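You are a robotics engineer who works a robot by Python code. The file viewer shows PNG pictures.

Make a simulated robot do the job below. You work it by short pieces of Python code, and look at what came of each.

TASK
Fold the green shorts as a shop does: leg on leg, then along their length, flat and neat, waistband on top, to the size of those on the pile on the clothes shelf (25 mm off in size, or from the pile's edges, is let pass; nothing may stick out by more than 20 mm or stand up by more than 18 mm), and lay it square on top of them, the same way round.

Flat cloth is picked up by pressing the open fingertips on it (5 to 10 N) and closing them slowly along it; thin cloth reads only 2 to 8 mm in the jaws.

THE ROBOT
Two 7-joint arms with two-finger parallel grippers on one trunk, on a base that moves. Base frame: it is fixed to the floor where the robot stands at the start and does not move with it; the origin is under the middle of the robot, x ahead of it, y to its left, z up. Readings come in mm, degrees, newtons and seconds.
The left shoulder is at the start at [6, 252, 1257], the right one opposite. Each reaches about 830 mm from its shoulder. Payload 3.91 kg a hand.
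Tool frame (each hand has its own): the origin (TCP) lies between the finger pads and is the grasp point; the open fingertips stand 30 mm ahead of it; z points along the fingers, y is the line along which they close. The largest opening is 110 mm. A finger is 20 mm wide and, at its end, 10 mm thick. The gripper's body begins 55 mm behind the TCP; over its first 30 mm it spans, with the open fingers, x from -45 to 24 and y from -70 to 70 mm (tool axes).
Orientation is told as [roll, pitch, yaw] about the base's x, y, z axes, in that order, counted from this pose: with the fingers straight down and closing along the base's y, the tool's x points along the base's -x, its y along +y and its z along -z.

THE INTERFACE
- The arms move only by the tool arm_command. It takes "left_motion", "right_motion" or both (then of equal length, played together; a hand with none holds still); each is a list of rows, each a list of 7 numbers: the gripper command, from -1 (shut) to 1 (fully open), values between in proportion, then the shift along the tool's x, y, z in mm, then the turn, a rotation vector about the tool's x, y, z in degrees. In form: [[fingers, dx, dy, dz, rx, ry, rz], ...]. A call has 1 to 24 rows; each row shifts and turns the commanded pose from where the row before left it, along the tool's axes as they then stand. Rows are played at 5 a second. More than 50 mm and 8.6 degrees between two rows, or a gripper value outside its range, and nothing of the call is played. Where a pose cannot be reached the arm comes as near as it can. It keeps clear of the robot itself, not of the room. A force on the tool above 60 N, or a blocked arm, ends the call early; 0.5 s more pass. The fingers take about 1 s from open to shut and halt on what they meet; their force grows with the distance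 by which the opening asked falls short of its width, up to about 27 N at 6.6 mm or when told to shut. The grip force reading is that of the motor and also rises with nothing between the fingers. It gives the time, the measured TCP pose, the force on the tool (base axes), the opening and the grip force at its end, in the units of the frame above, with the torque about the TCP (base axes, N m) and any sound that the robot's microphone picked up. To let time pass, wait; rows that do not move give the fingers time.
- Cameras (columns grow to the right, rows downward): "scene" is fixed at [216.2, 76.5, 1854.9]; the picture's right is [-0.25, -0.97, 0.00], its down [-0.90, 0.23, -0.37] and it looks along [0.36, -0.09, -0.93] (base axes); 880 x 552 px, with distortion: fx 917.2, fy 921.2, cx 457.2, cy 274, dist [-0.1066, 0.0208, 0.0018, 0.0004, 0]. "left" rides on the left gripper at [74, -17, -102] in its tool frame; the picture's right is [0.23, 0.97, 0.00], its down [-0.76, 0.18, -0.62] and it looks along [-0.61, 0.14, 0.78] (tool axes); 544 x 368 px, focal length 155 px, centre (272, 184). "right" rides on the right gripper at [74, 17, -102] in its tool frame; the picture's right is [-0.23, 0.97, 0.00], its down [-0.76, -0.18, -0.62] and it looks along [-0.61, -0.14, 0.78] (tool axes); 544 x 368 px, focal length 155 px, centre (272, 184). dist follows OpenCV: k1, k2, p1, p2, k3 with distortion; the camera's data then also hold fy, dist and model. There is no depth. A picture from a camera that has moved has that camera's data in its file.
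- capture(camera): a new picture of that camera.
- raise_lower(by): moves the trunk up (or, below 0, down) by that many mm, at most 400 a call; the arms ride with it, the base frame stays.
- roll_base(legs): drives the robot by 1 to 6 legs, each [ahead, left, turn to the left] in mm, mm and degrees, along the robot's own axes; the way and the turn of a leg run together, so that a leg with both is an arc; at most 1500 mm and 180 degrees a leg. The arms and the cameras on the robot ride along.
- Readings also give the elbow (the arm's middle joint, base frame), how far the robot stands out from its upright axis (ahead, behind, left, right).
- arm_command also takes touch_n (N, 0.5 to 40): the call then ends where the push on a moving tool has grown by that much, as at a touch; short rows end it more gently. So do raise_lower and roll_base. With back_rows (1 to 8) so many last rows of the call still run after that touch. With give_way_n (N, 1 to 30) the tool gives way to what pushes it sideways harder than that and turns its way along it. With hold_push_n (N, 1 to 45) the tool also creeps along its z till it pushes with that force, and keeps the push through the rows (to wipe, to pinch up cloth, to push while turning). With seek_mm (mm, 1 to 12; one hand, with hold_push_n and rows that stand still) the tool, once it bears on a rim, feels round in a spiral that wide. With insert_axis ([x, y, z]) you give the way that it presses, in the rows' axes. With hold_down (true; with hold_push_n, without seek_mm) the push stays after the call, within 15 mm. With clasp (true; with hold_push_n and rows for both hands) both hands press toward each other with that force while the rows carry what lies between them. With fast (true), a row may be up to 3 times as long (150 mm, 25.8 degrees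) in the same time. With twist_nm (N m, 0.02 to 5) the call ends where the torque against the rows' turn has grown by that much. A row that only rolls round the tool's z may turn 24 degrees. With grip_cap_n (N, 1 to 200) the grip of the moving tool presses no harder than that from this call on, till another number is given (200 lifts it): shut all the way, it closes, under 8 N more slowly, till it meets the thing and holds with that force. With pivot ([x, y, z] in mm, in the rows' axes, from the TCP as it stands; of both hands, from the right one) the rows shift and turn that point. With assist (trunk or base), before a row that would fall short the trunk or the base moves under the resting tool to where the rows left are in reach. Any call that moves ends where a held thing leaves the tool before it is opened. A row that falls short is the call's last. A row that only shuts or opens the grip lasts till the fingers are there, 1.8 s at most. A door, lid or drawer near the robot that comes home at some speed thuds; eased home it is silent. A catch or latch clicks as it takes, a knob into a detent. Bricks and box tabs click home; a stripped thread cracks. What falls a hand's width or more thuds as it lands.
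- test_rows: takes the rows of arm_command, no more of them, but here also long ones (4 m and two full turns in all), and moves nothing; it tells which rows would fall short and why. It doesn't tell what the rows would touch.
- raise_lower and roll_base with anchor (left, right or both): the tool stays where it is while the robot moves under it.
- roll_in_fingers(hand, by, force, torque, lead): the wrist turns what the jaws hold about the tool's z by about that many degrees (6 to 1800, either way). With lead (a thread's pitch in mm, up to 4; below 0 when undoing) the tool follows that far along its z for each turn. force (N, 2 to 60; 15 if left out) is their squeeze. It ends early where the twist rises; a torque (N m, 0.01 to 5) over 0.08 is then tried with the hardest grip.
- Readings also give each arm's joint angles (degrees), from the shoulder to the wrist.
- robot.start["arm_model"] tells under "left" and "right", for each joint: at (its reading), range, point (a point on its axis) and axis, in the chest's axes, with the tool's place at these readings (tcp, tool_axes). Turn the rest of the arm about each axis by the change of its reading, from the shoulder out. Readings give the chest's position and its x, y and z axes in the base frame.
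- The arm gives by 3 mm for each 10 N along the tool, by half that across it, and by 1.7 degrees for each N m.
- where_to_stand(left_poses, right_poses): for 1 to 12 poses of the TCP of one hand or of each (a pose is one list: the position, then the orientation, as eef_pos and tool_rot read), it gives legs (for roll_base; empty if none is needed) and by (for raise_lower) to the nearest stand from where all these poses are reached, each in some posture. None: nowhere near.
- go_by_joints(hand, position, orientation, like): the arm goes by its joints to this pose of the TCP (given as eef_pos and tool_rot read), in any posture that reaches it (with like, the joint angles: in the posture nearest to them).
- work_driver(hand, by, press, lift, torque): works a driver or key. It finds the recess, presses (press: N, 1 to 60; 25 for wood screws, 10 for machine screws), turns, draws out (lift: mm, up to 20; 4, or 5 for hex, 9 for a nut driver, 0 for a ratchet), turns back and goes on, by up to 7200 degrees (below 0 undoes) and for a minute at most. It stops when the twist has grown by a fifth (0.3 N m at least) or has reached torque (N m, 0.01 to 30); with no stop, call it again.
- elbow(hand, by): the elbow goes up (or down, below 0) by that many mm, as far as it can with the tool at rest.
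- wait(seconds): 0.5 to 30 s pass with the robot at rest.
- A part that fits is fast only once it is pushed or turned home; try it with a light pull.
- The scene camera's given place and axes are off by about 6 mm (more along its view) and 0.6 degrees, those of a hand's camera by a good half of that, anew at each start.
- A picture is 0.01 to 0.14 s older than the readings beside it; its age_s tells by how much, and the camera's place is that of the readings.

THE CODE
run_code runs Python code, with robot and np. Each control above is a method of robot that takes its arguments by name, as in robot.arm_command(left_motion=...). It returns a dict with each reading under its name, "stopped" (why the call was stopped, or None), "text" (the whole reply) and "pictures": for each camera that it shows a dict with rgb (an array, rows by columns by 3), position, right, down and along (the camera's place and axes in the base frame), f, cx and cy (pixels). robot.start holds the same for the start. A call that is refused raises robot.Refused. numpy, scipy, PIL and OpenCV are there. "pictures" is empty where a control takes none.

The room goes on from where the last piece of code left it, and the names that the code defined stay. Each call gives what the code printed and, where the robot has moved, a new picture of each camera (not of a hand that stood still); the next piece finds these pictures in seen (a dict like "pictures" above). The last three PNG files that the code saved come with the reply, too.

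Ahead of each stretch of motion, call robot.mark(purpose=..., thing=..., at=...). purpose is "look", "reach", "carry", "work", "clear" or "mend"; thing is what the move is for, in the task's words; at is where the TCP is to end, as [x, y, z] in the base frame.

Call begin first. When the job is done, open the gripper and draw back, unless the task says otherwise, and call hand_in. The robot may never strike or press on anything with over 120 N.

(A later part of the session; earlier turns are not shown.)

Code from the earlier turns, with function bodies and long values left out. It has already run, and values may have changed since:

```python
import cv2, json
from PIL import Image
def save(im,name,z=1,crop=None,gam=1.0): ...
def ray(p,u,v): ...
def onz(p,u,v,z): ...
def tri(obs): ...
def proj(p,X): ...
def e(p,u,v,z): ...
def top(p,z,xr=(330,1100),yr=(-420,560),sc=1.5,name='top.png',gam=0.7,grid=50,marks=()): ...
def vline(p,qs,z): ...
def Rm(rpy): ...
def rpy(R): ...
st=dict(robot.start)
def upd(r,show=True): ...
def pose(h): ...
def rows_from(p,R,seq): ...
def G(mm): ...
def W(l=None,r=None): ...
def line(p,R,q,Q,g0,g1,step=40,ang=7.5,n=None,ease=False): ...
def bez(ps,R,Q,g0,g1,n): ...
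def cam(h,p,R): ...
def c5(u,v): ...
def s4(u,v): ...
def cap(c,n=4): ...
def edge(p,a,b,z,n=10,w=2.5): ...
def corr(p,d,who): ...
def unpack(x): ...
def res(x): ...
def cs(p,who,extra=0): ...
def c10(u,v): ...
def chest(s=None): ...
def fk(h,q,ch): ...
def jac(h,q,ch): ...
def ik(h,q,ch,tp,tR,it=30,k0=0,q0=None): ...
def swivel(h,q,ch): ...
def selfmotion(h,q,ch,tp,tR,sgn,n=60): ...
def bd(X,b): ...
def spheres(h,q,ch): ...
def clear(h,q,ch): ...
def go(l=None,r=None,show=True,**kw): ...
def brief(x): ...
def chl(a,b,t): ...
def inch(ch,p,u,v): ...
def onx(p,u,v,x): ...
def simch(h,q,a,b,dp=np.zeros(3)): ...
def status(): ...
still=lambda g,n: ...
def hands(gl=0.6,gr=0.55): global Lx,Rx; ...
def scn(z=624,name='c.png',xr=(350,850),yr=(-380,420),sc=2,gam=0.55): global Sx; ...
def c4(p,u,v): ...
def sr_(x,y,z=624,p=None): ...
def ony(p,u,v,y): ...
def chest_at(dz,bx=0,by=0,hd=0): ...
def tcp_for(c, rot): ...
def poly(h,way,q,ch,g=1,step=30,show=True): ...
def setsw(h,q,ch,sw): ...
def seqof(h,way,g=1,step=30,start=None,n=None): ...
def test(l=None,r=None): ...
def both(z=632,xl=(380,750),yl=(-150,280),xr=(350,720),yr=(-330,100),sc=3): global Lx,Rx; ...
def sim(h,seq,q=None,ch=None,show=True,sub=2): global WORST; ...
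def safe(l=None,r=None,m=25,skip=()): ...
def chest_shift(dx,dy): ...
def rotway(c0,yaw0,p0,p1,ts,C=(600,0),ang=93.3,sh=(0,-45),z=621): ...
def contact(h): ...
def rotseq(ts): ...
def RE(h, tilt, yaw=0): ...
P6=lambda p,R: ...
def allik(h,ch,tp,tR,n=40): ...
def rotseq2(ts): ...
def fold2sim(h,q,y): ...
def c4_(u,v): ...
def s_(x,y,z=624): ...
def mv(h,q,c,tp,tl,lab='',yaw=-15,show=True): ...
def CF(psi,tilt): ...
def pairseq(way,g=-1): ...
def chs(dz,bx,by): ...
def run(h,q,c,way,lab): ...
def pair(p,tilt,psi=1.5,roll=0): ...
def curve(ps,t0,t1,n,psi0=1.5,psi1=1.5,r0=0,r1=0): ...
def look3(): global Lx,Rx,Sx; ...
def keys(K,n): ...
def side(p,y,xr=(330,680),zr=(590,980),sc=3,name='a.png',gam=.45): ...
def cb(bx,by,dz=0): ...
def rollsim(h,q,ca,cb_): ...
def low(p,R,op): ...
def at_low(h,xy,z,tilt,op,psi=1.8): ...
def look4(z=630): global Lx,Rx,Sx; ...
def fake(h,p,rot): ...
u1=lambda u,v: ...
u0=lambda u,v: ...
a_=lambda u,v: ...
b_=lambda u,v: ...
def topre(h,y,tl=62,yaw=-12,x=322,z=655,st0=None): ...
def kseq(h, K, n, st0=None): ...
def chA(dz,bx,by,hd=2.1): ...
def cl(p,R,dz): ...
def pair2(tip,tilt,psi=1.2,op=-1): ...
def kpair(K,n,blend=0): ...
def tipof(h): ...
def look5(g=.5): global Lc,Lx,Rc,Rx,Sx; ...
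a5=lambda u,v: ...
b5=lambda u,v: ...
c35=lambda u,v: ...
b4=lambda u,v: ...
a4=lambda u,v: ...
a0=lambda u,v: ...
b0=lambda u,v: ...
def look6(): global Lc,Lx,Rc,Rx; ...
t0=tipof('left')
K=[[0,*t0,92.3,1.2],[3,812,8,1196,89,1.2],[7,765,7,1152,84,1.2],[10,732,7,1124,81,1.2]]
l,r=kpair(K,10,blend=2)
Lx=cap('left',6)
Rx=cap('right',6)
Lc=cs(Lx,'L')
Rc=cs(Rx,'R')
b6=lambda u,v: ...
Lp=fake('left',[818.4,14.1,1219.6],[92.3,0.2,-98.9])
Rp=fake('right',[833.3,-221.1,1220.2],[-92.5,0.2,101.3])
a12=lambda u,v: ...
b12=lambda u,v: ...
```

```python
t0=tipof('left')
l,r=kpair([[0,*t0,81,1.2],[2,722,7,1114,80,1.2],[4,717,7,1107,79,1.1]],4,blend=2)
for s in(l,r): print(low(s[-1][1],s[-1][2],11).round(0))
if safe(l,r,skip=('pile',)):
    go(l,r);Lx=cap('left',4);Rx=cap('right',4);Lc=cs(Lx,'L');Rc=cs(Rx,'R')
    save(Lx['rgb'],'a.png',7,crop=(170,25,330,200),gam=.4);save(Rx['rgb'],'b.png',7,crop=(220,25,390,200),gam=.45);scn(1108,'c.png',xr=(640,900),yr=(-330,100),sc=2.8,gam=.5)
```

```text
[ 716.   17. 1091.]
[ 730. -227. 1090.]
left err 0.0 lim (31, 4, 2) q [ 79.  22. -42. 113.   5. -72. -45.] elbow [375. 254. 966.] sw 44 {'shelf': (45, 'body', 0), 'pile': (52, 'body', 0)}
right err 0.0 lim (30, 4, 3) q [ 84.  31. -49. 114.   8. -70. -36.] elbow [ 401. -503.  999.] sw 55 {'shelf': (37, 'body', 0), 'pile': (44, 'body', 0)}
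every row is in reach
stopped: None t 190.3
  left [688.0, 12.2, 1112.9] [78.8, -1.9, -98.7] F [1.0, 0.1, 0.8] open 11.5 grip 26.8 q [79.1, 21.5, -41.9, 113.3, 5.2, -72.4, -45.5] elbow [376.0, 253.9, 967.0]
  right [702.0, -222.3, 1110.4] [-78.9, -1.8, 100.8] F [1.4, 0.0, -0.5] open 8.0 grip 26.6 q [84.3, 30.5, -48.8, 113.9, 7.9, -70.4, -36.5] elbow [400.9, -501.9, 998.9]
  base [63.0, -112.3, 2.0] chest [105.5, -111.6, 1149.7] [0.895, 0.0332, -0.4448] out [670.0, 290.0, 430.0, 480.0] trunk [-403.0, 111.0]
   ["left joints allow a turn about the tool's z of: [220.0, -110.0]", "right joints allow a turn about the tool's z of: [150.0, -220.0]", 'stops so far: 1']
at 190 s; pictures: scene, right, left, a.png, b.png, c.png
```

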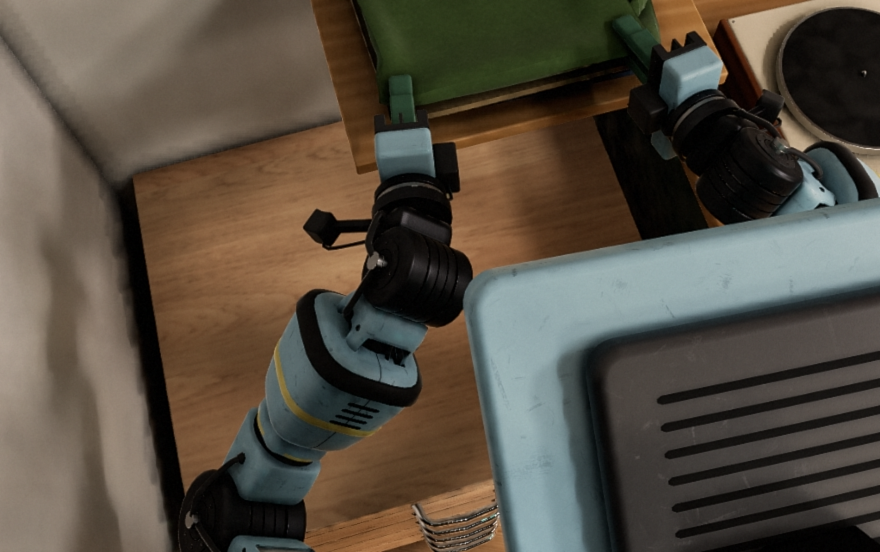

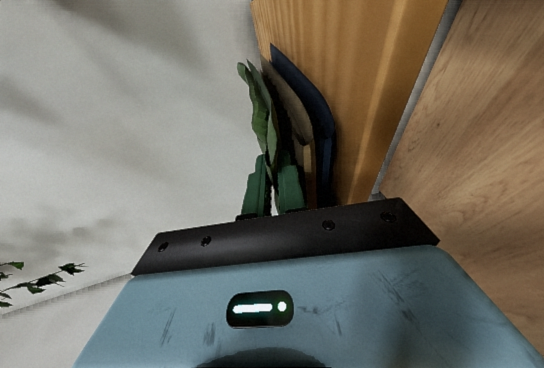

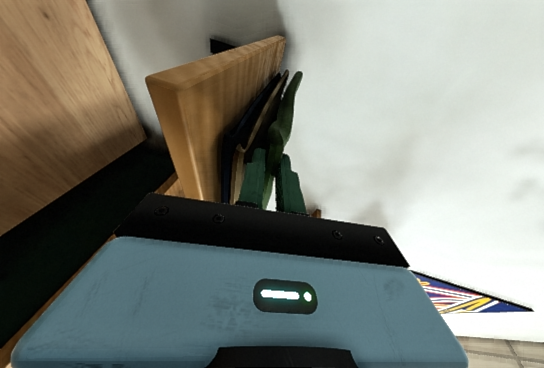

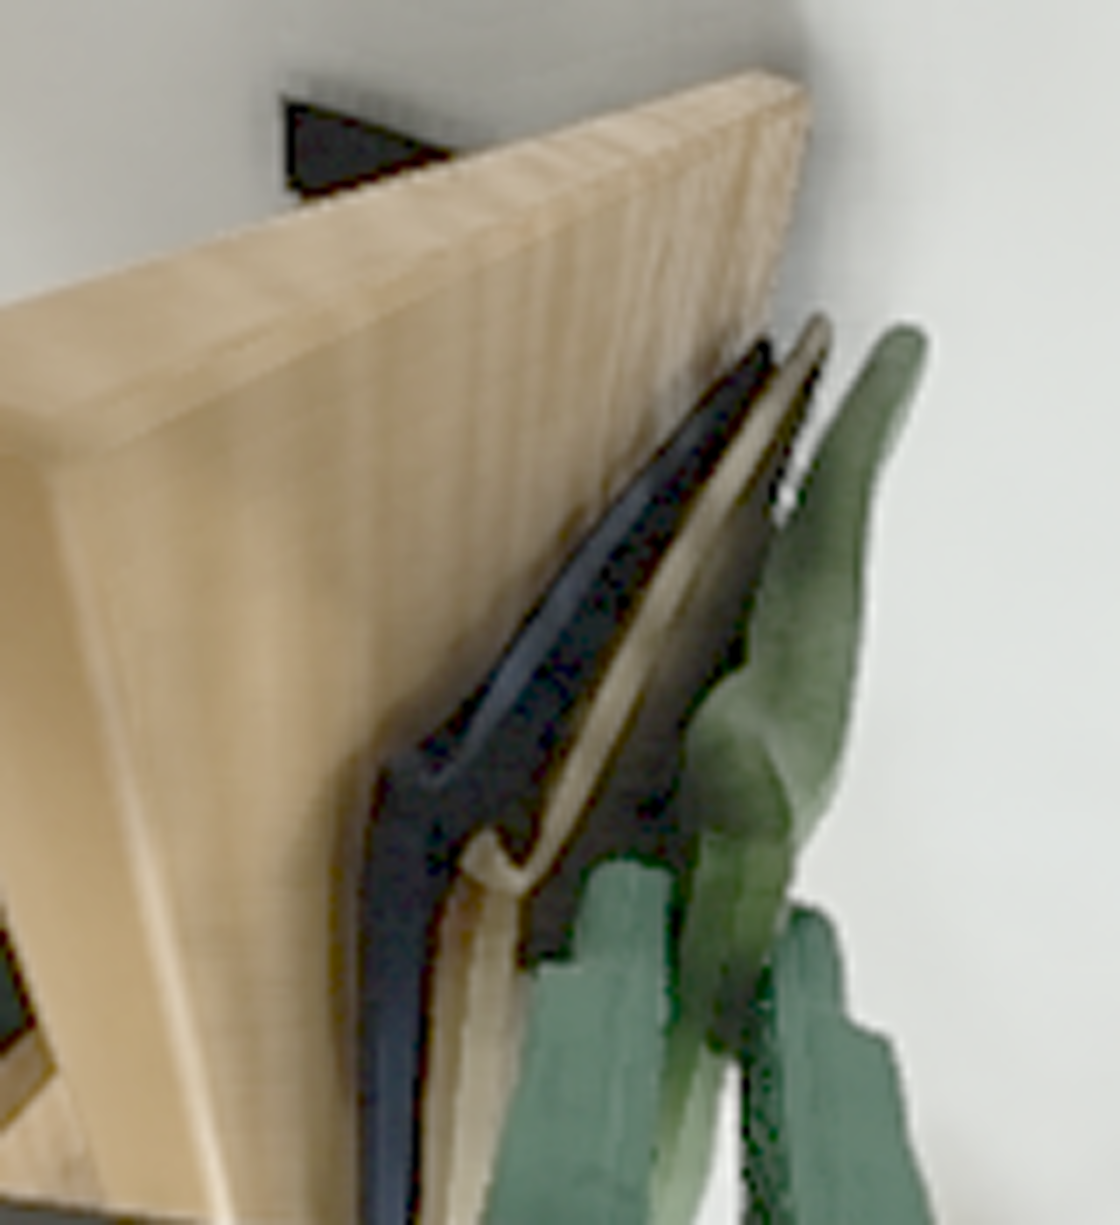

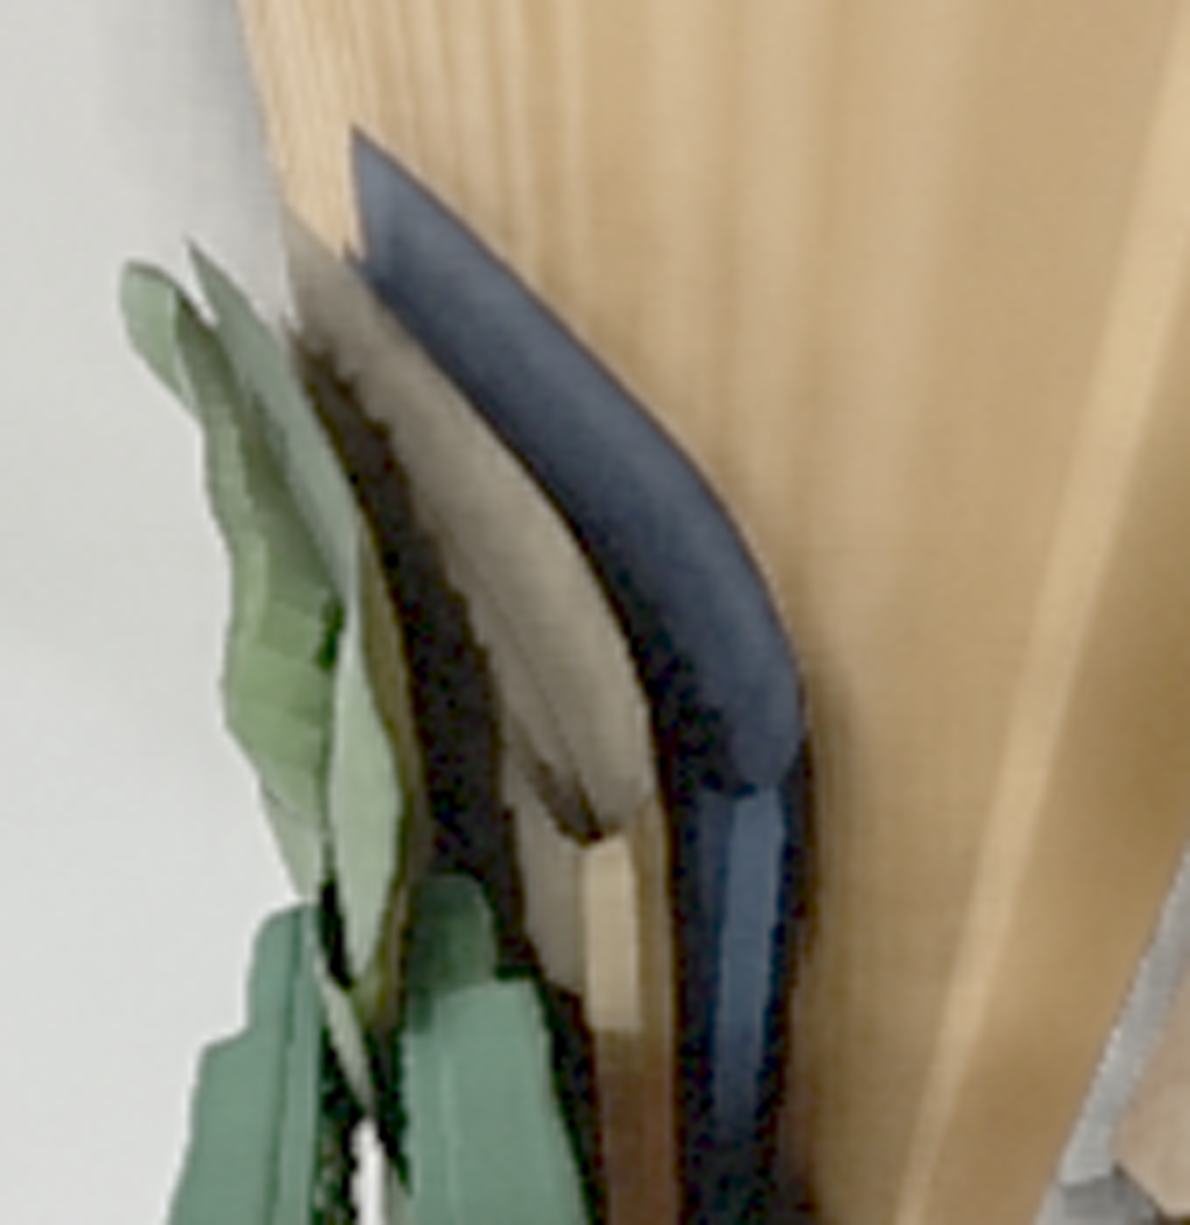

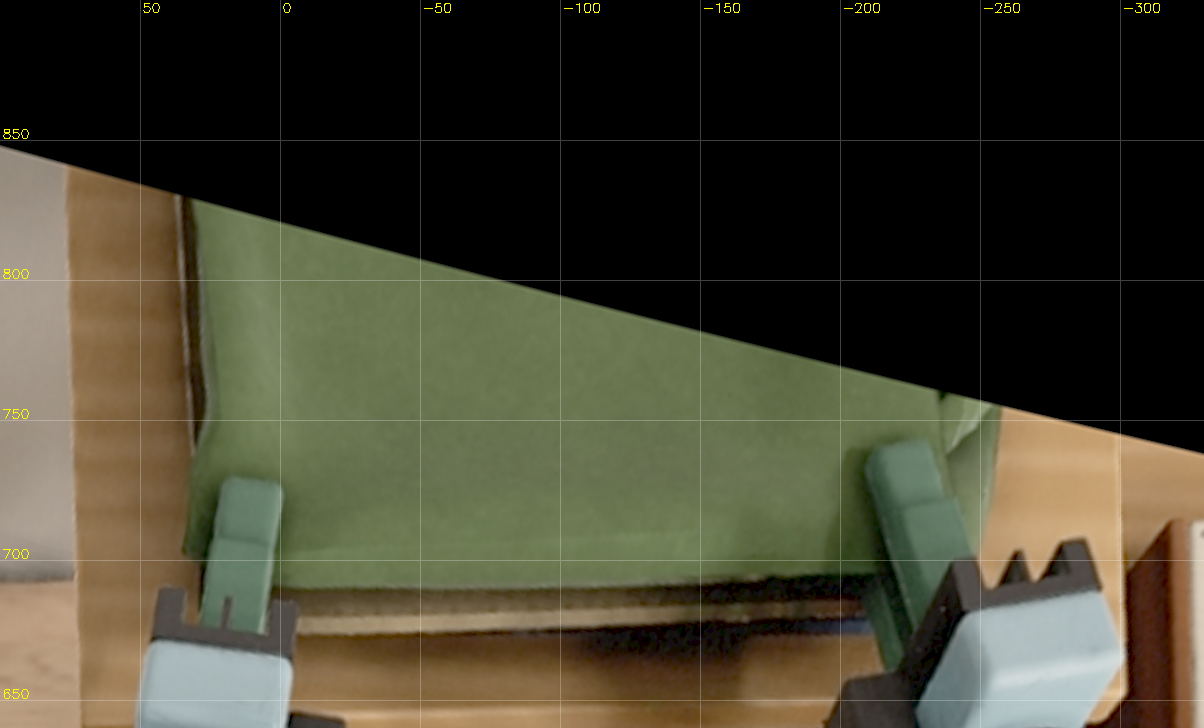

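```python
a7=lambda u,v:(170+(u+.5)/7-.5,25+(v+.5)/7-.5)
for y in(34,37,40,43):print(y,'ours',ony(Lc,*a7(908,325),y).round(0),'pile',ony(Lc,*a7(820,313),y).round(0))
S_={}
for h in('left','right'):
    p,R=pose(h);o0=st[h+'_opening'];s=[]
    for op,dx,ex in((16,0,3),(26,0,3),(38,0,2),(44,-6,1),(46,-18,0),(48,-32,0),(50,-48,-1),(50,-64,-2)):
        s.append((G(op),p+[dx,0,(op-o0)/2+ex]+np.array([0,(-1 if h=='right' else 1)*-dx*.15,0]),R))
    S_[h]=s;print(h,[low(p_,R,55*(g+1)).round(0) for g,p_,R in s])
robot.mark(purpose='clear',thing='folded green shorts',at=[float(v) for v in S_['left'][-1][1].round(0)])
if safe(S_['left'],S_['right'],skip=('pile',)):
    go(S_['left'],S_['right']);Lx=cap('left',4);Rx=cap('right',4);Lc=cs(Lx,'L');Rc=cs(Rx,'R')
    save(Lx['rgb'],'a.png',7,crop=(170,45,340,210),gam=.4);save(Rx['rgb'],'b.png',7,crop=(210,45,380,215),gam=.45);scn(1105,'c.png',xr=(640,900),yr=(-330,100),sc=2.8,gam=.5)
```

```text
34 ours [1008.   34. 1097.] pile [ 984.   34. 1073.]
37 ours [ 990.   37. 1098.] pile [ 967.   37. 1074.]
40 ours [ 972.   40. 1099.] pile [ 950.   40. 1076.]
43 ours [ 954.   43. 1100.] pile [ 933.   43. 1078.]
left [array([ 715.,   17., 1094.]), array([ 714.,   17., 1094.]), array([ 713.,   17., 1094.]), array([ 706.,   18., 1093.]), array([ 694.,   20., 1092.]), array([ 680.,   22., 1092.]), array([ 664.,   25., 1091.]), array([ 648.,   27., 1090.])]
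right [array([ 729., -227., 1094.]), array([ 728., -227., 1094.]), array([ 727., -227., 1093.]), array([ 721., -228., 1092.]), array([ 708., -229., 1091.]), array([ 694., -231., 1091.]), array([ 678., -234., 1090.]), array([ 662., -236., 1089.])]
left err 0.0 lim (17, 4, 7) q [ 78.  25. -40. 127.   7. -83. -44.] elbow [366. 271. 964.] sw 45 {'shelf': (54, 'body', 0), 'pile': (63, 'body', 0)}
right err 0.0 lim (16, 4, 7) q [ 83.  34. -47. 128.  10. -81. -35.] elbow [ 392. -521. 1001.] sw 56 {'shelf': (46, 'body', 0), 'pile': (55, 'body', 0)}
every row is in reach
stopped: None t 192.9
  left [623.3, 21.4, 1129.9] [79.1, -2.0, -98.7] F [0.2, 0.0, 0.5] open 50.8 grip 0.1 q [77.3, 24.5, -40.5, 127.3, 6.1, -83.0, -44.4] elbow [365.0, 270.0, 962.1]
  right [637.4, -232.2, 1129.7] [-79.1, -1.8, 100.9] F [0.8, -0.2, -0.3] open 50.4 grip 0.2 q [83.1, 33.9, -46.8, 127.8, 9.6, -80.9, -35.3] elbow [391.0, -521.0, 999.9]
  base [62.9, -112.3, 2.0] chest [105.2, -111.6, 1149.7] [0.8951, 0.0332, -0.4446] out [610.0, 290.0, 450.0, 500.0] trunk [-403.0, 111.0]
   ["left joints allow a turn about the tool's z of: [220.0, -110.0]", "right joints allow a turn about the tool's z of: [150.0, -220.0]", 'stops so far: 1']
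at 193 s; pictures: scene, right, left, a.png, b.png, c.png
```

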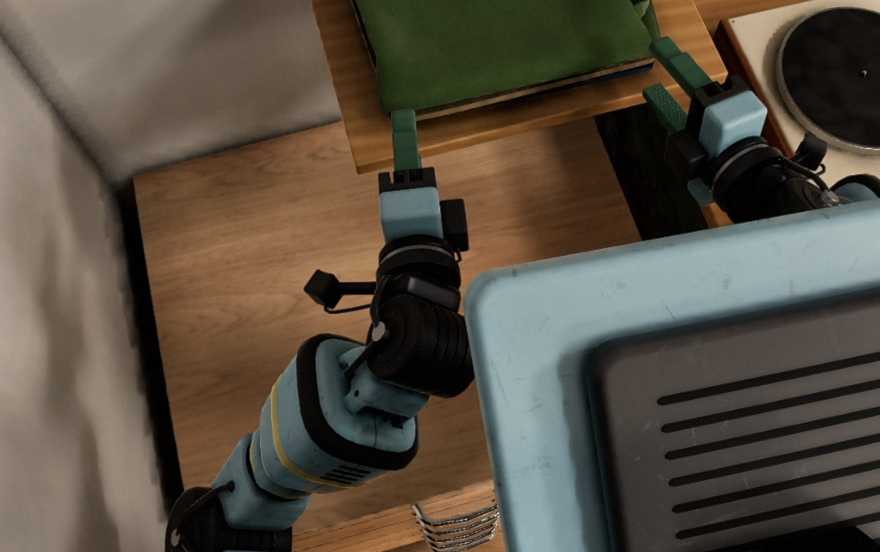

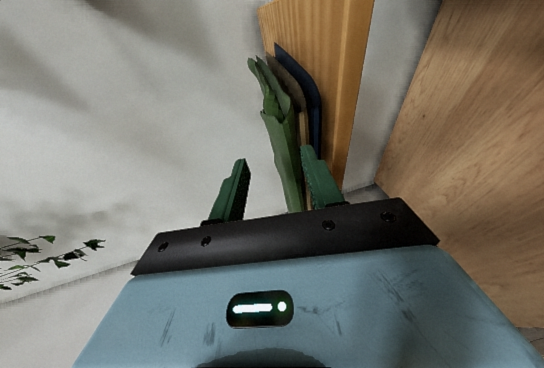

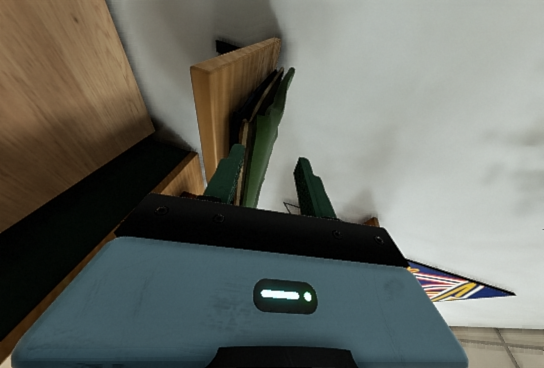

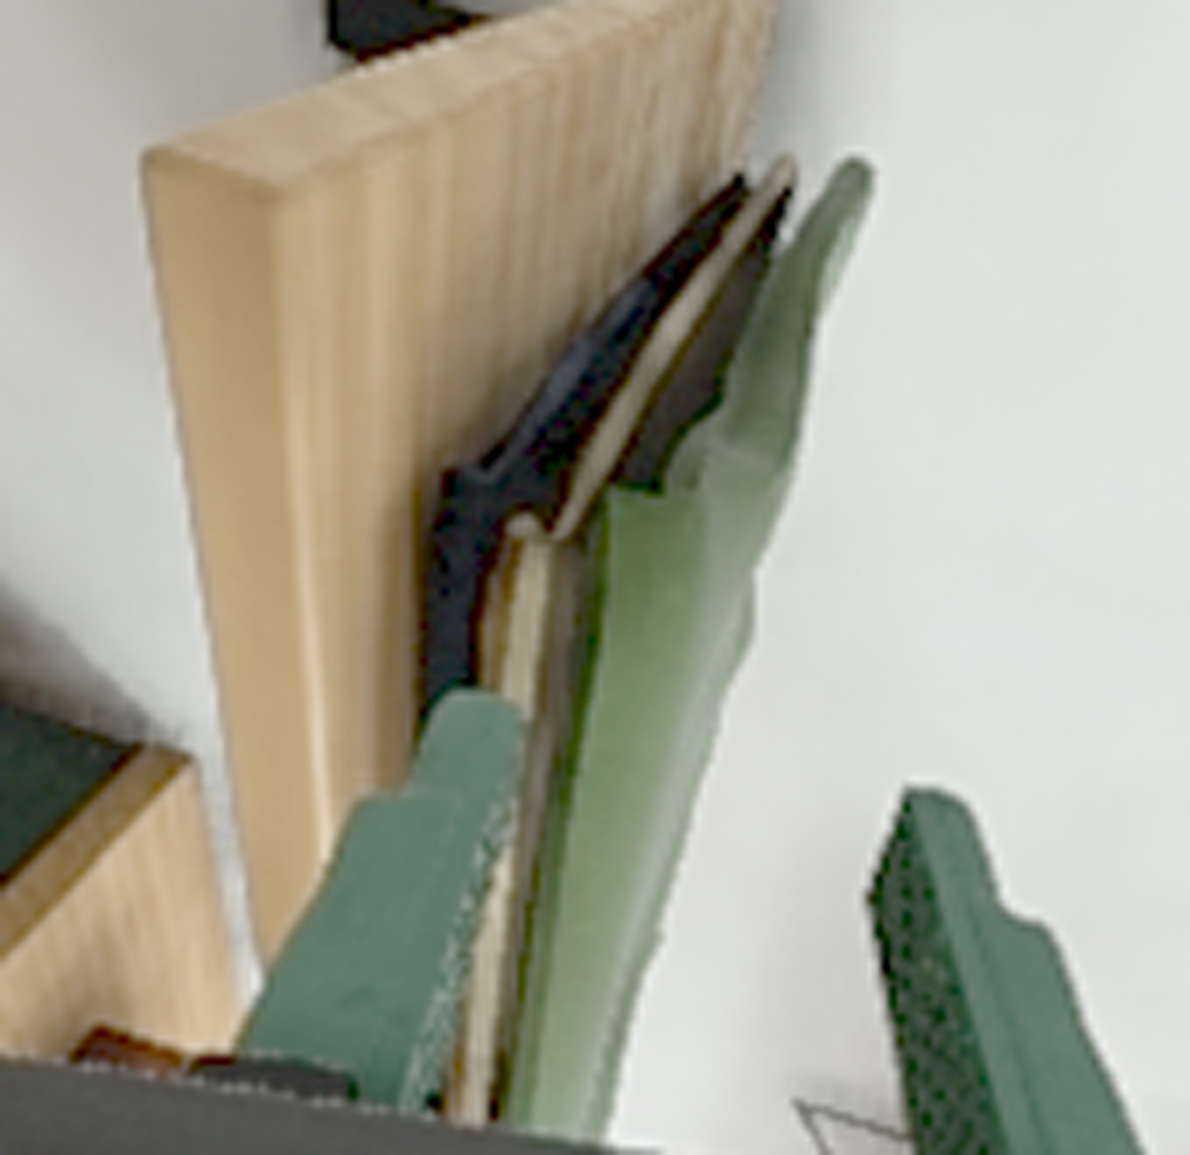

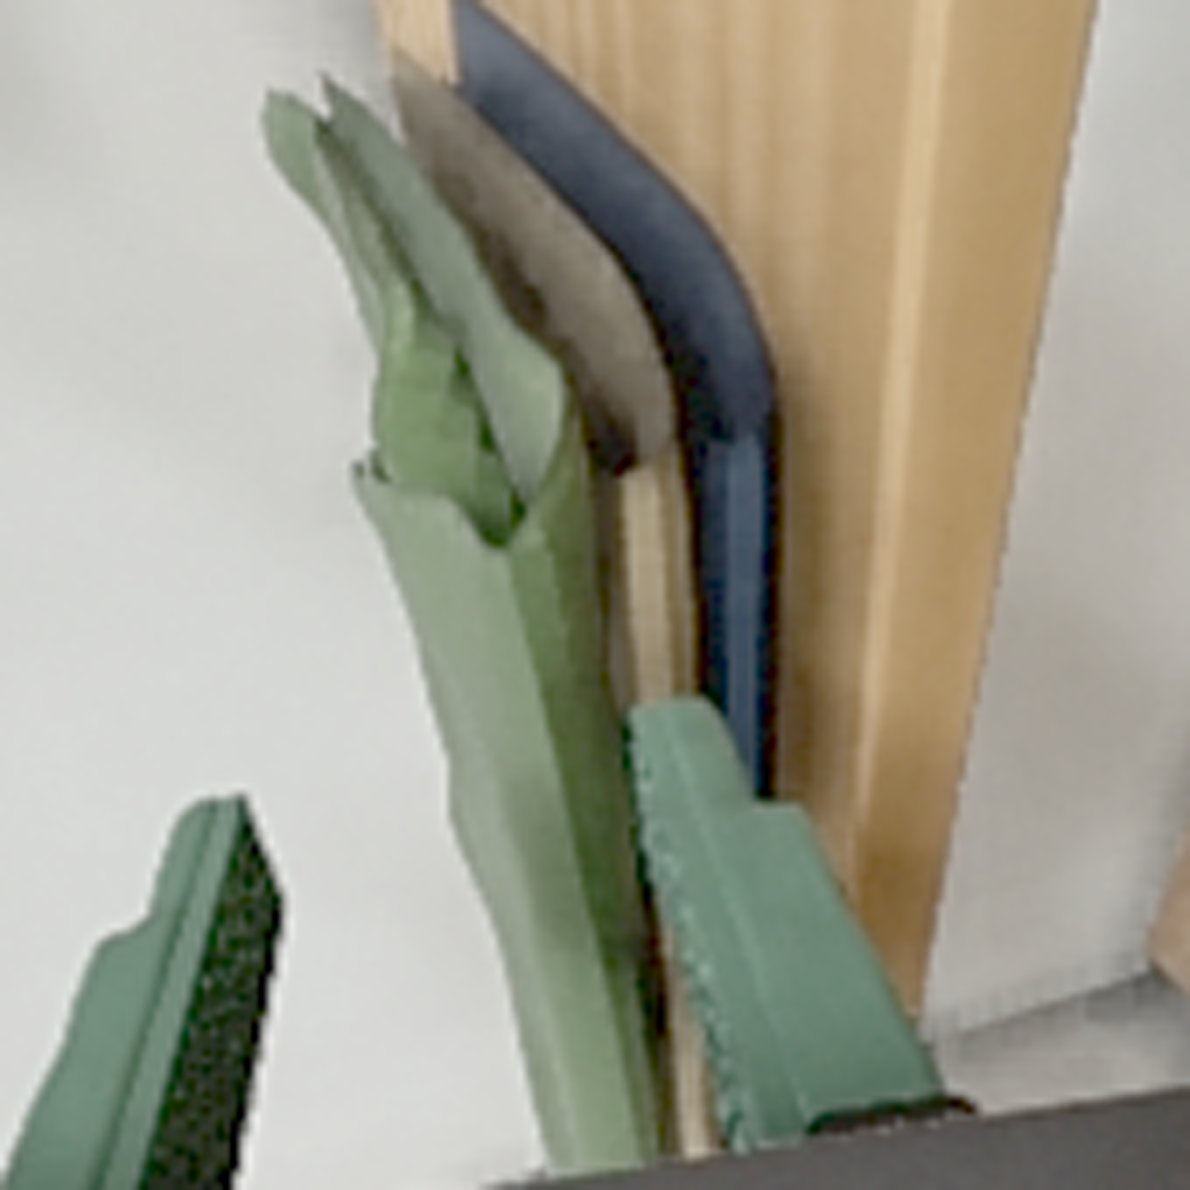

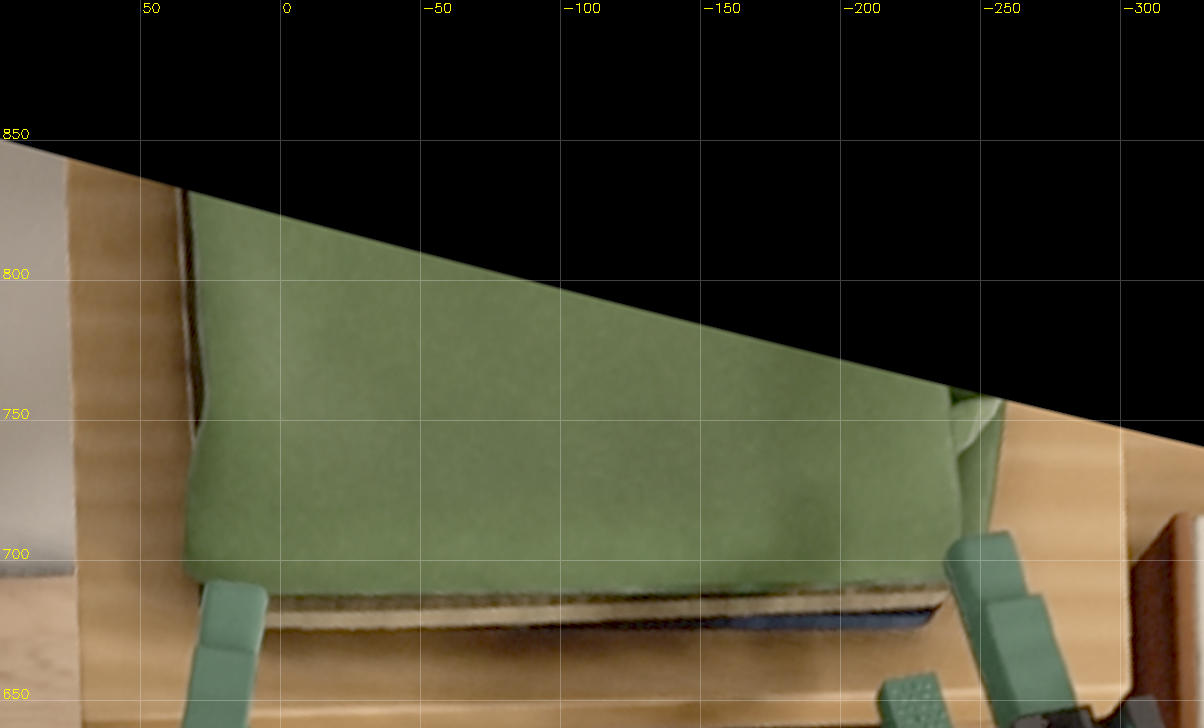

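```python
status()
```

```text
left sw 45 [(79, 'frame', 'elbow'), (87, 'lwall', 'elbow'), (119, 'shelf', 'body')]
right sw 55 [(112, 'shelf', 'body'), (120, 'pile', 'body'), (120, 'player', 'fore')]
at 193 s; pictures: none, as the robot has not moved
```

```python
Lx=cap('left',6);Rx=cap('right',6);Sx0=cap('scene',6)
Lc=cs(Lx,'L');Rc=cs(Rx,'R');Sc=cs(Sx0,'S')
save(Lx['rgb'],'a.png',3,gam=0.6);save(Rx['rgb'],'b.png',3,gam=0.6)
save(Sx0['rgb'],'c.png',2,gam=0.6)
print(Lc['position'],Rc['position'])
```

```text
[ 530.36390976  111.8680102  1132.03294886] [ 553.60523529 -325.10303    1131.85560987]
at 193 s; pictures: a.png, b.png, c.png
```

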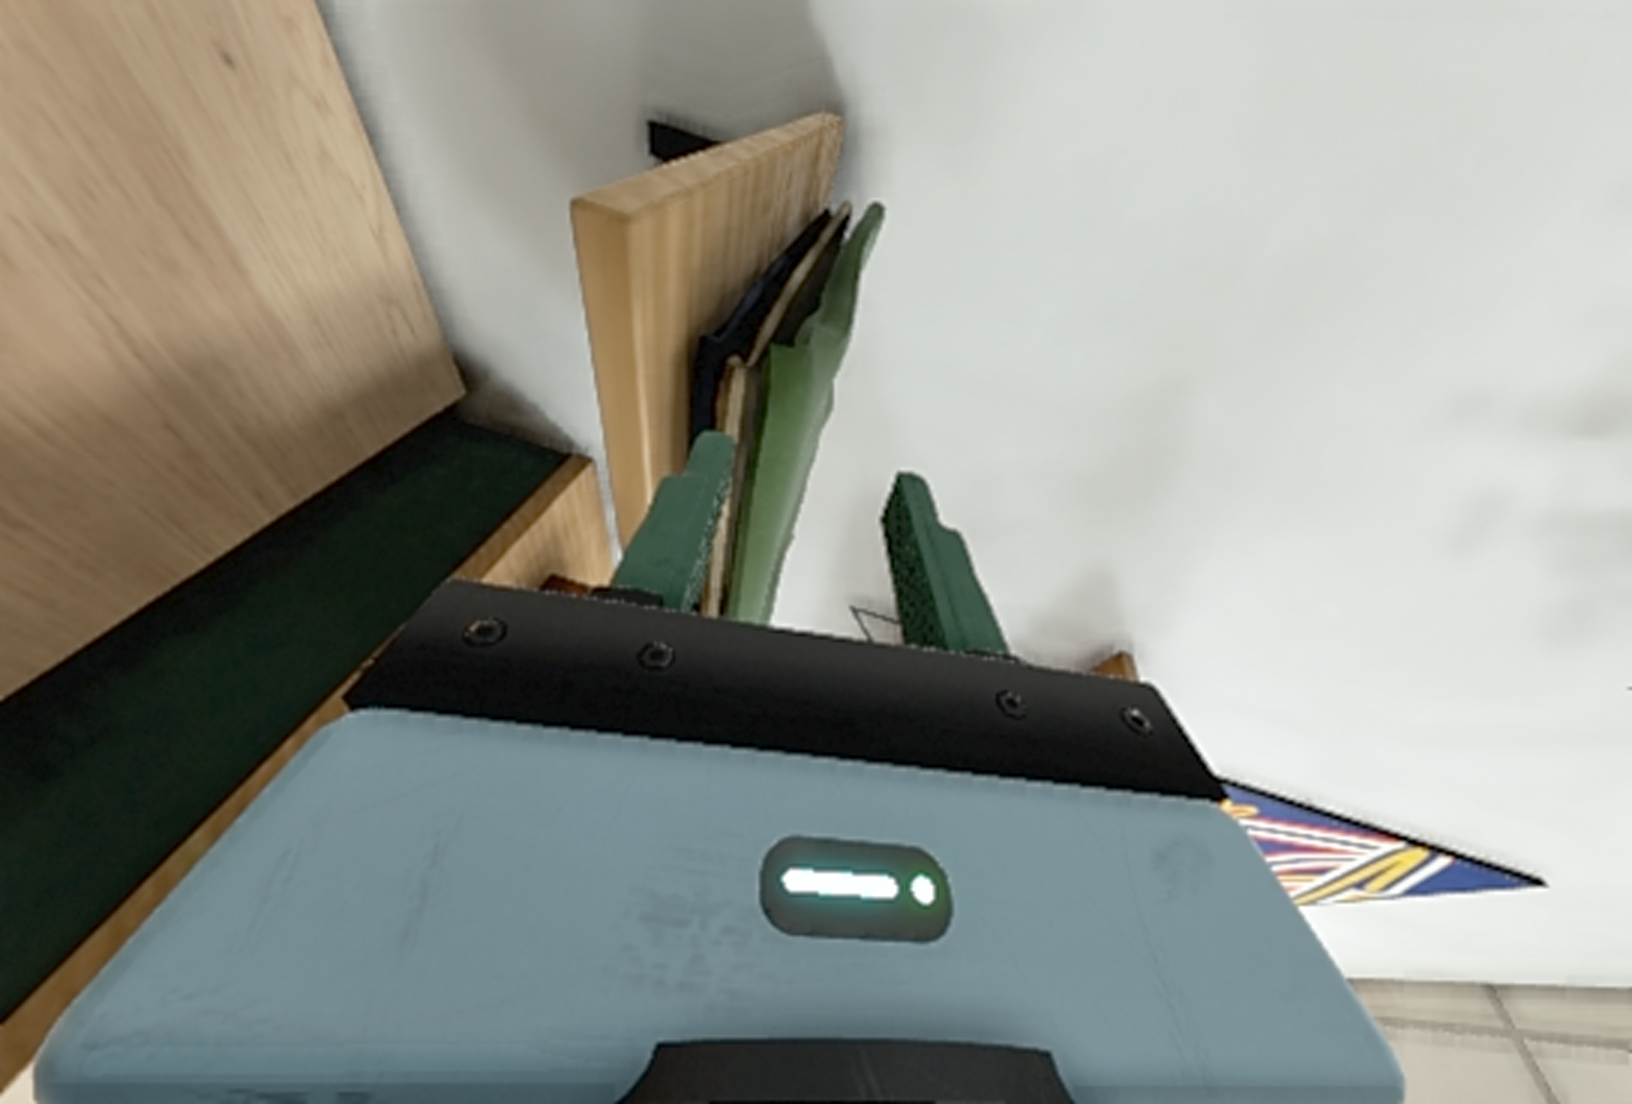

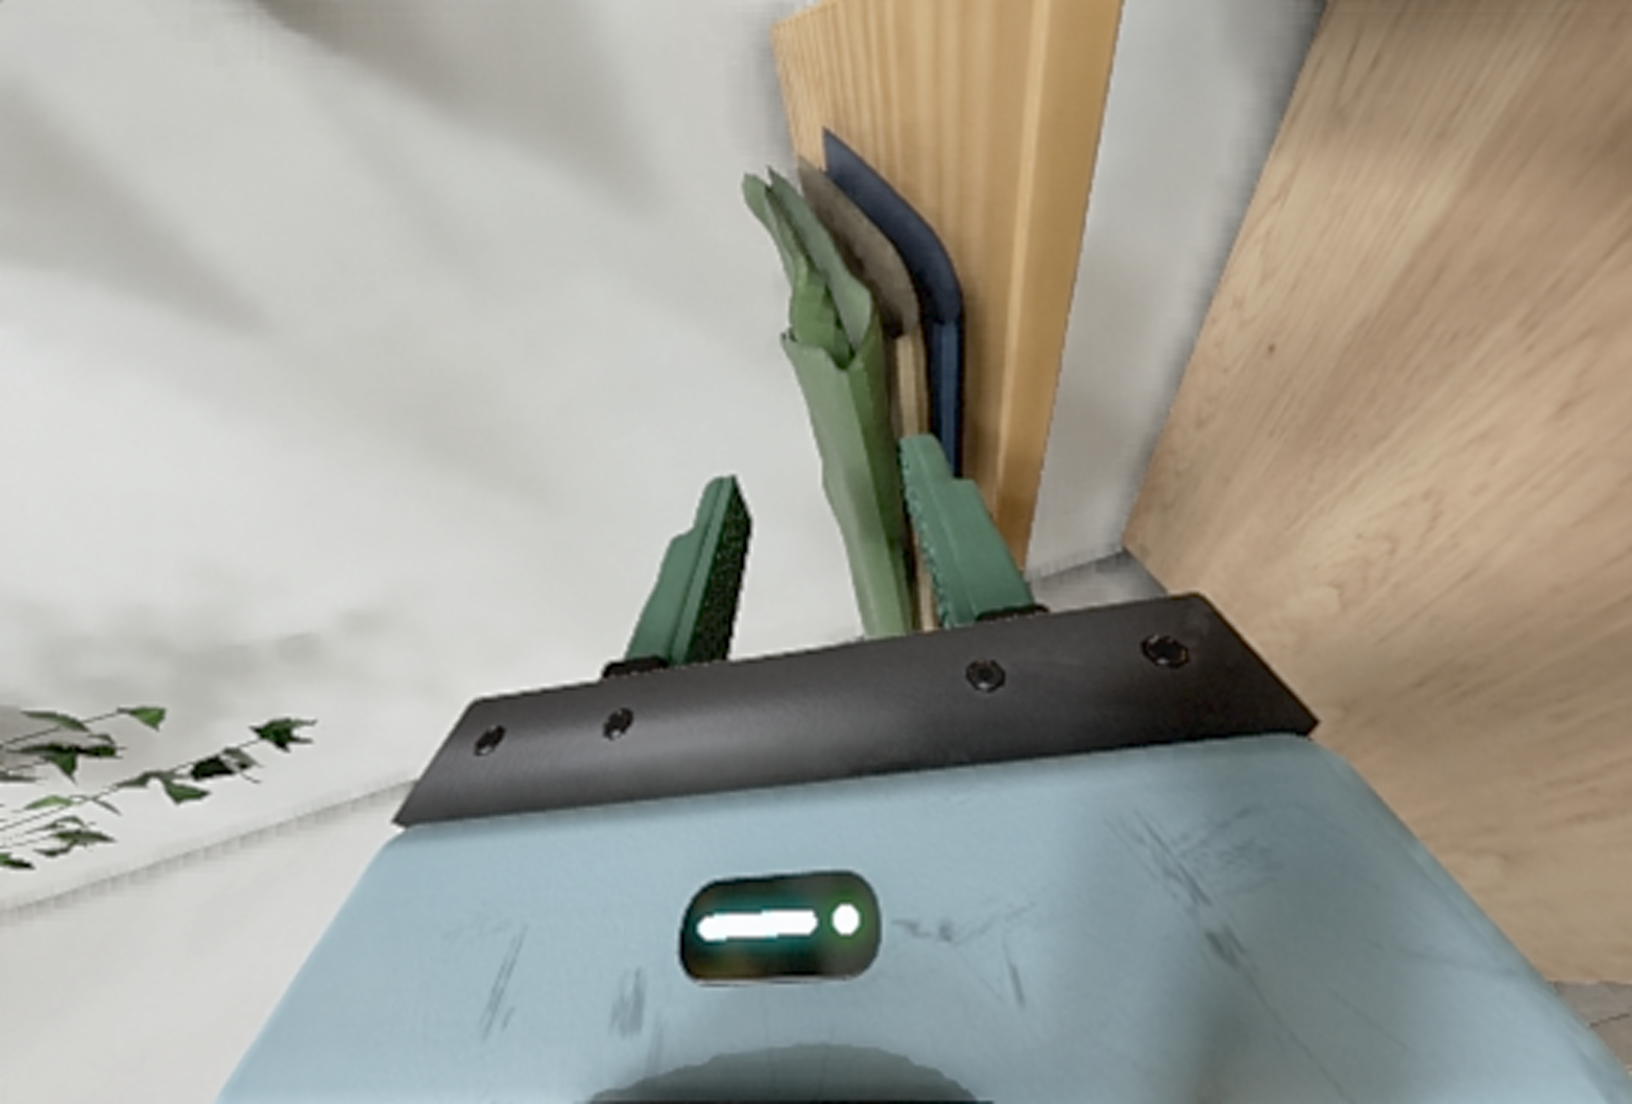

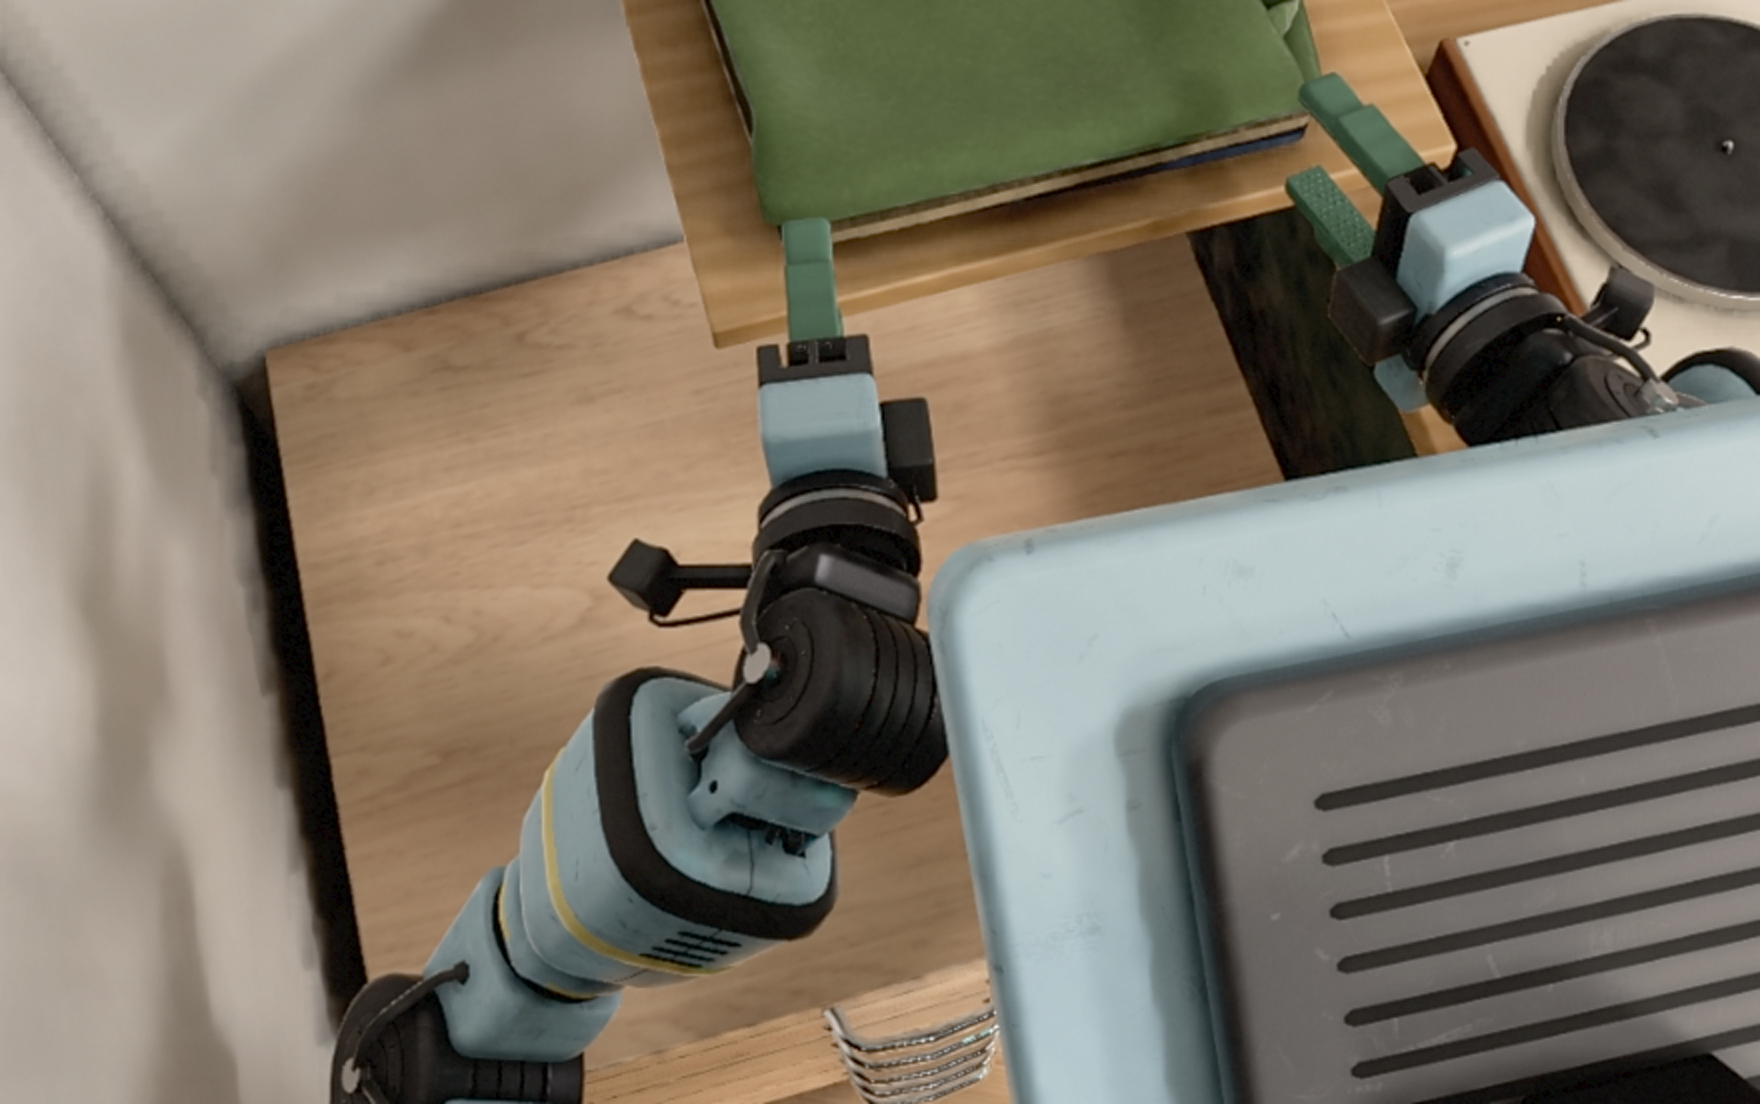

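```python
def front(p,x,yr=(-340,90),zr=(1030,1160),sc=4,name=None,gam=.6):
    ys=np.arange(yr[1],yr[0],-1/sc);zs=np.arange(zr[1],zr[0],-1/sc);Z,Y=np.meshgrid(zs,ys,indexing='ij')
    Wp=np.c_[np.full(Y.size,x),Y.ravel(),Z.ravel()];uv=proj(p,Wp);uv[((Wp-p['position'])@p['along'])<1]=-99
    uv=uv.reshape(*Y.shape,2).astype(np.float32);im=cv2.remap(p['rgb'],uv[...,0],uv[...,1],cv2.INTER_CUBIC);im=(255*(im/255.)**gam).astype(np.uint8);ov=im.copy()
    for y in range(int(np.ceil(yr[0]/50))*50,yr[1],50):
        c=int((yr[1]-y)*sc);cv2.line(ov,(c,0),(c,im.shape[0]),(255,0,0),1)
        for o in(im,ov):cv2.putText(o,str(y),(c+2,12),0,.45,(255,0,0),1)
    for z in range(int(np.ceil(zr[0]/10))*10,zr[1],10):
        r=int((zr[1]-z)*sc);cv2.line(ov,(0,r),(im.shape[1],r),(255,0,0),1)
        for o in(im,ov):cv2.putText(o,str(z),(2,r-2),0,.45,(255,0,0),1)
    im=cv2.addWeighted(im,.75,ov,.25,0)
    if name: Image.fromarray(im).save(name)
    return im
Image.fromarray(np.vstack([front(Lc,715),front(Rc,715)])).save('a.png')
side(Lc,30,xr=(660,1020),zr=(1030,1160),sc=4,name='b.png',gam=.6)
side(Rc,-245,xr=(660,1020),zr=(1030,1160),sc=4,name='c.png',gam=.6)
```

```text
at 193 s; pictures: a.png, b.png, c.png
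```

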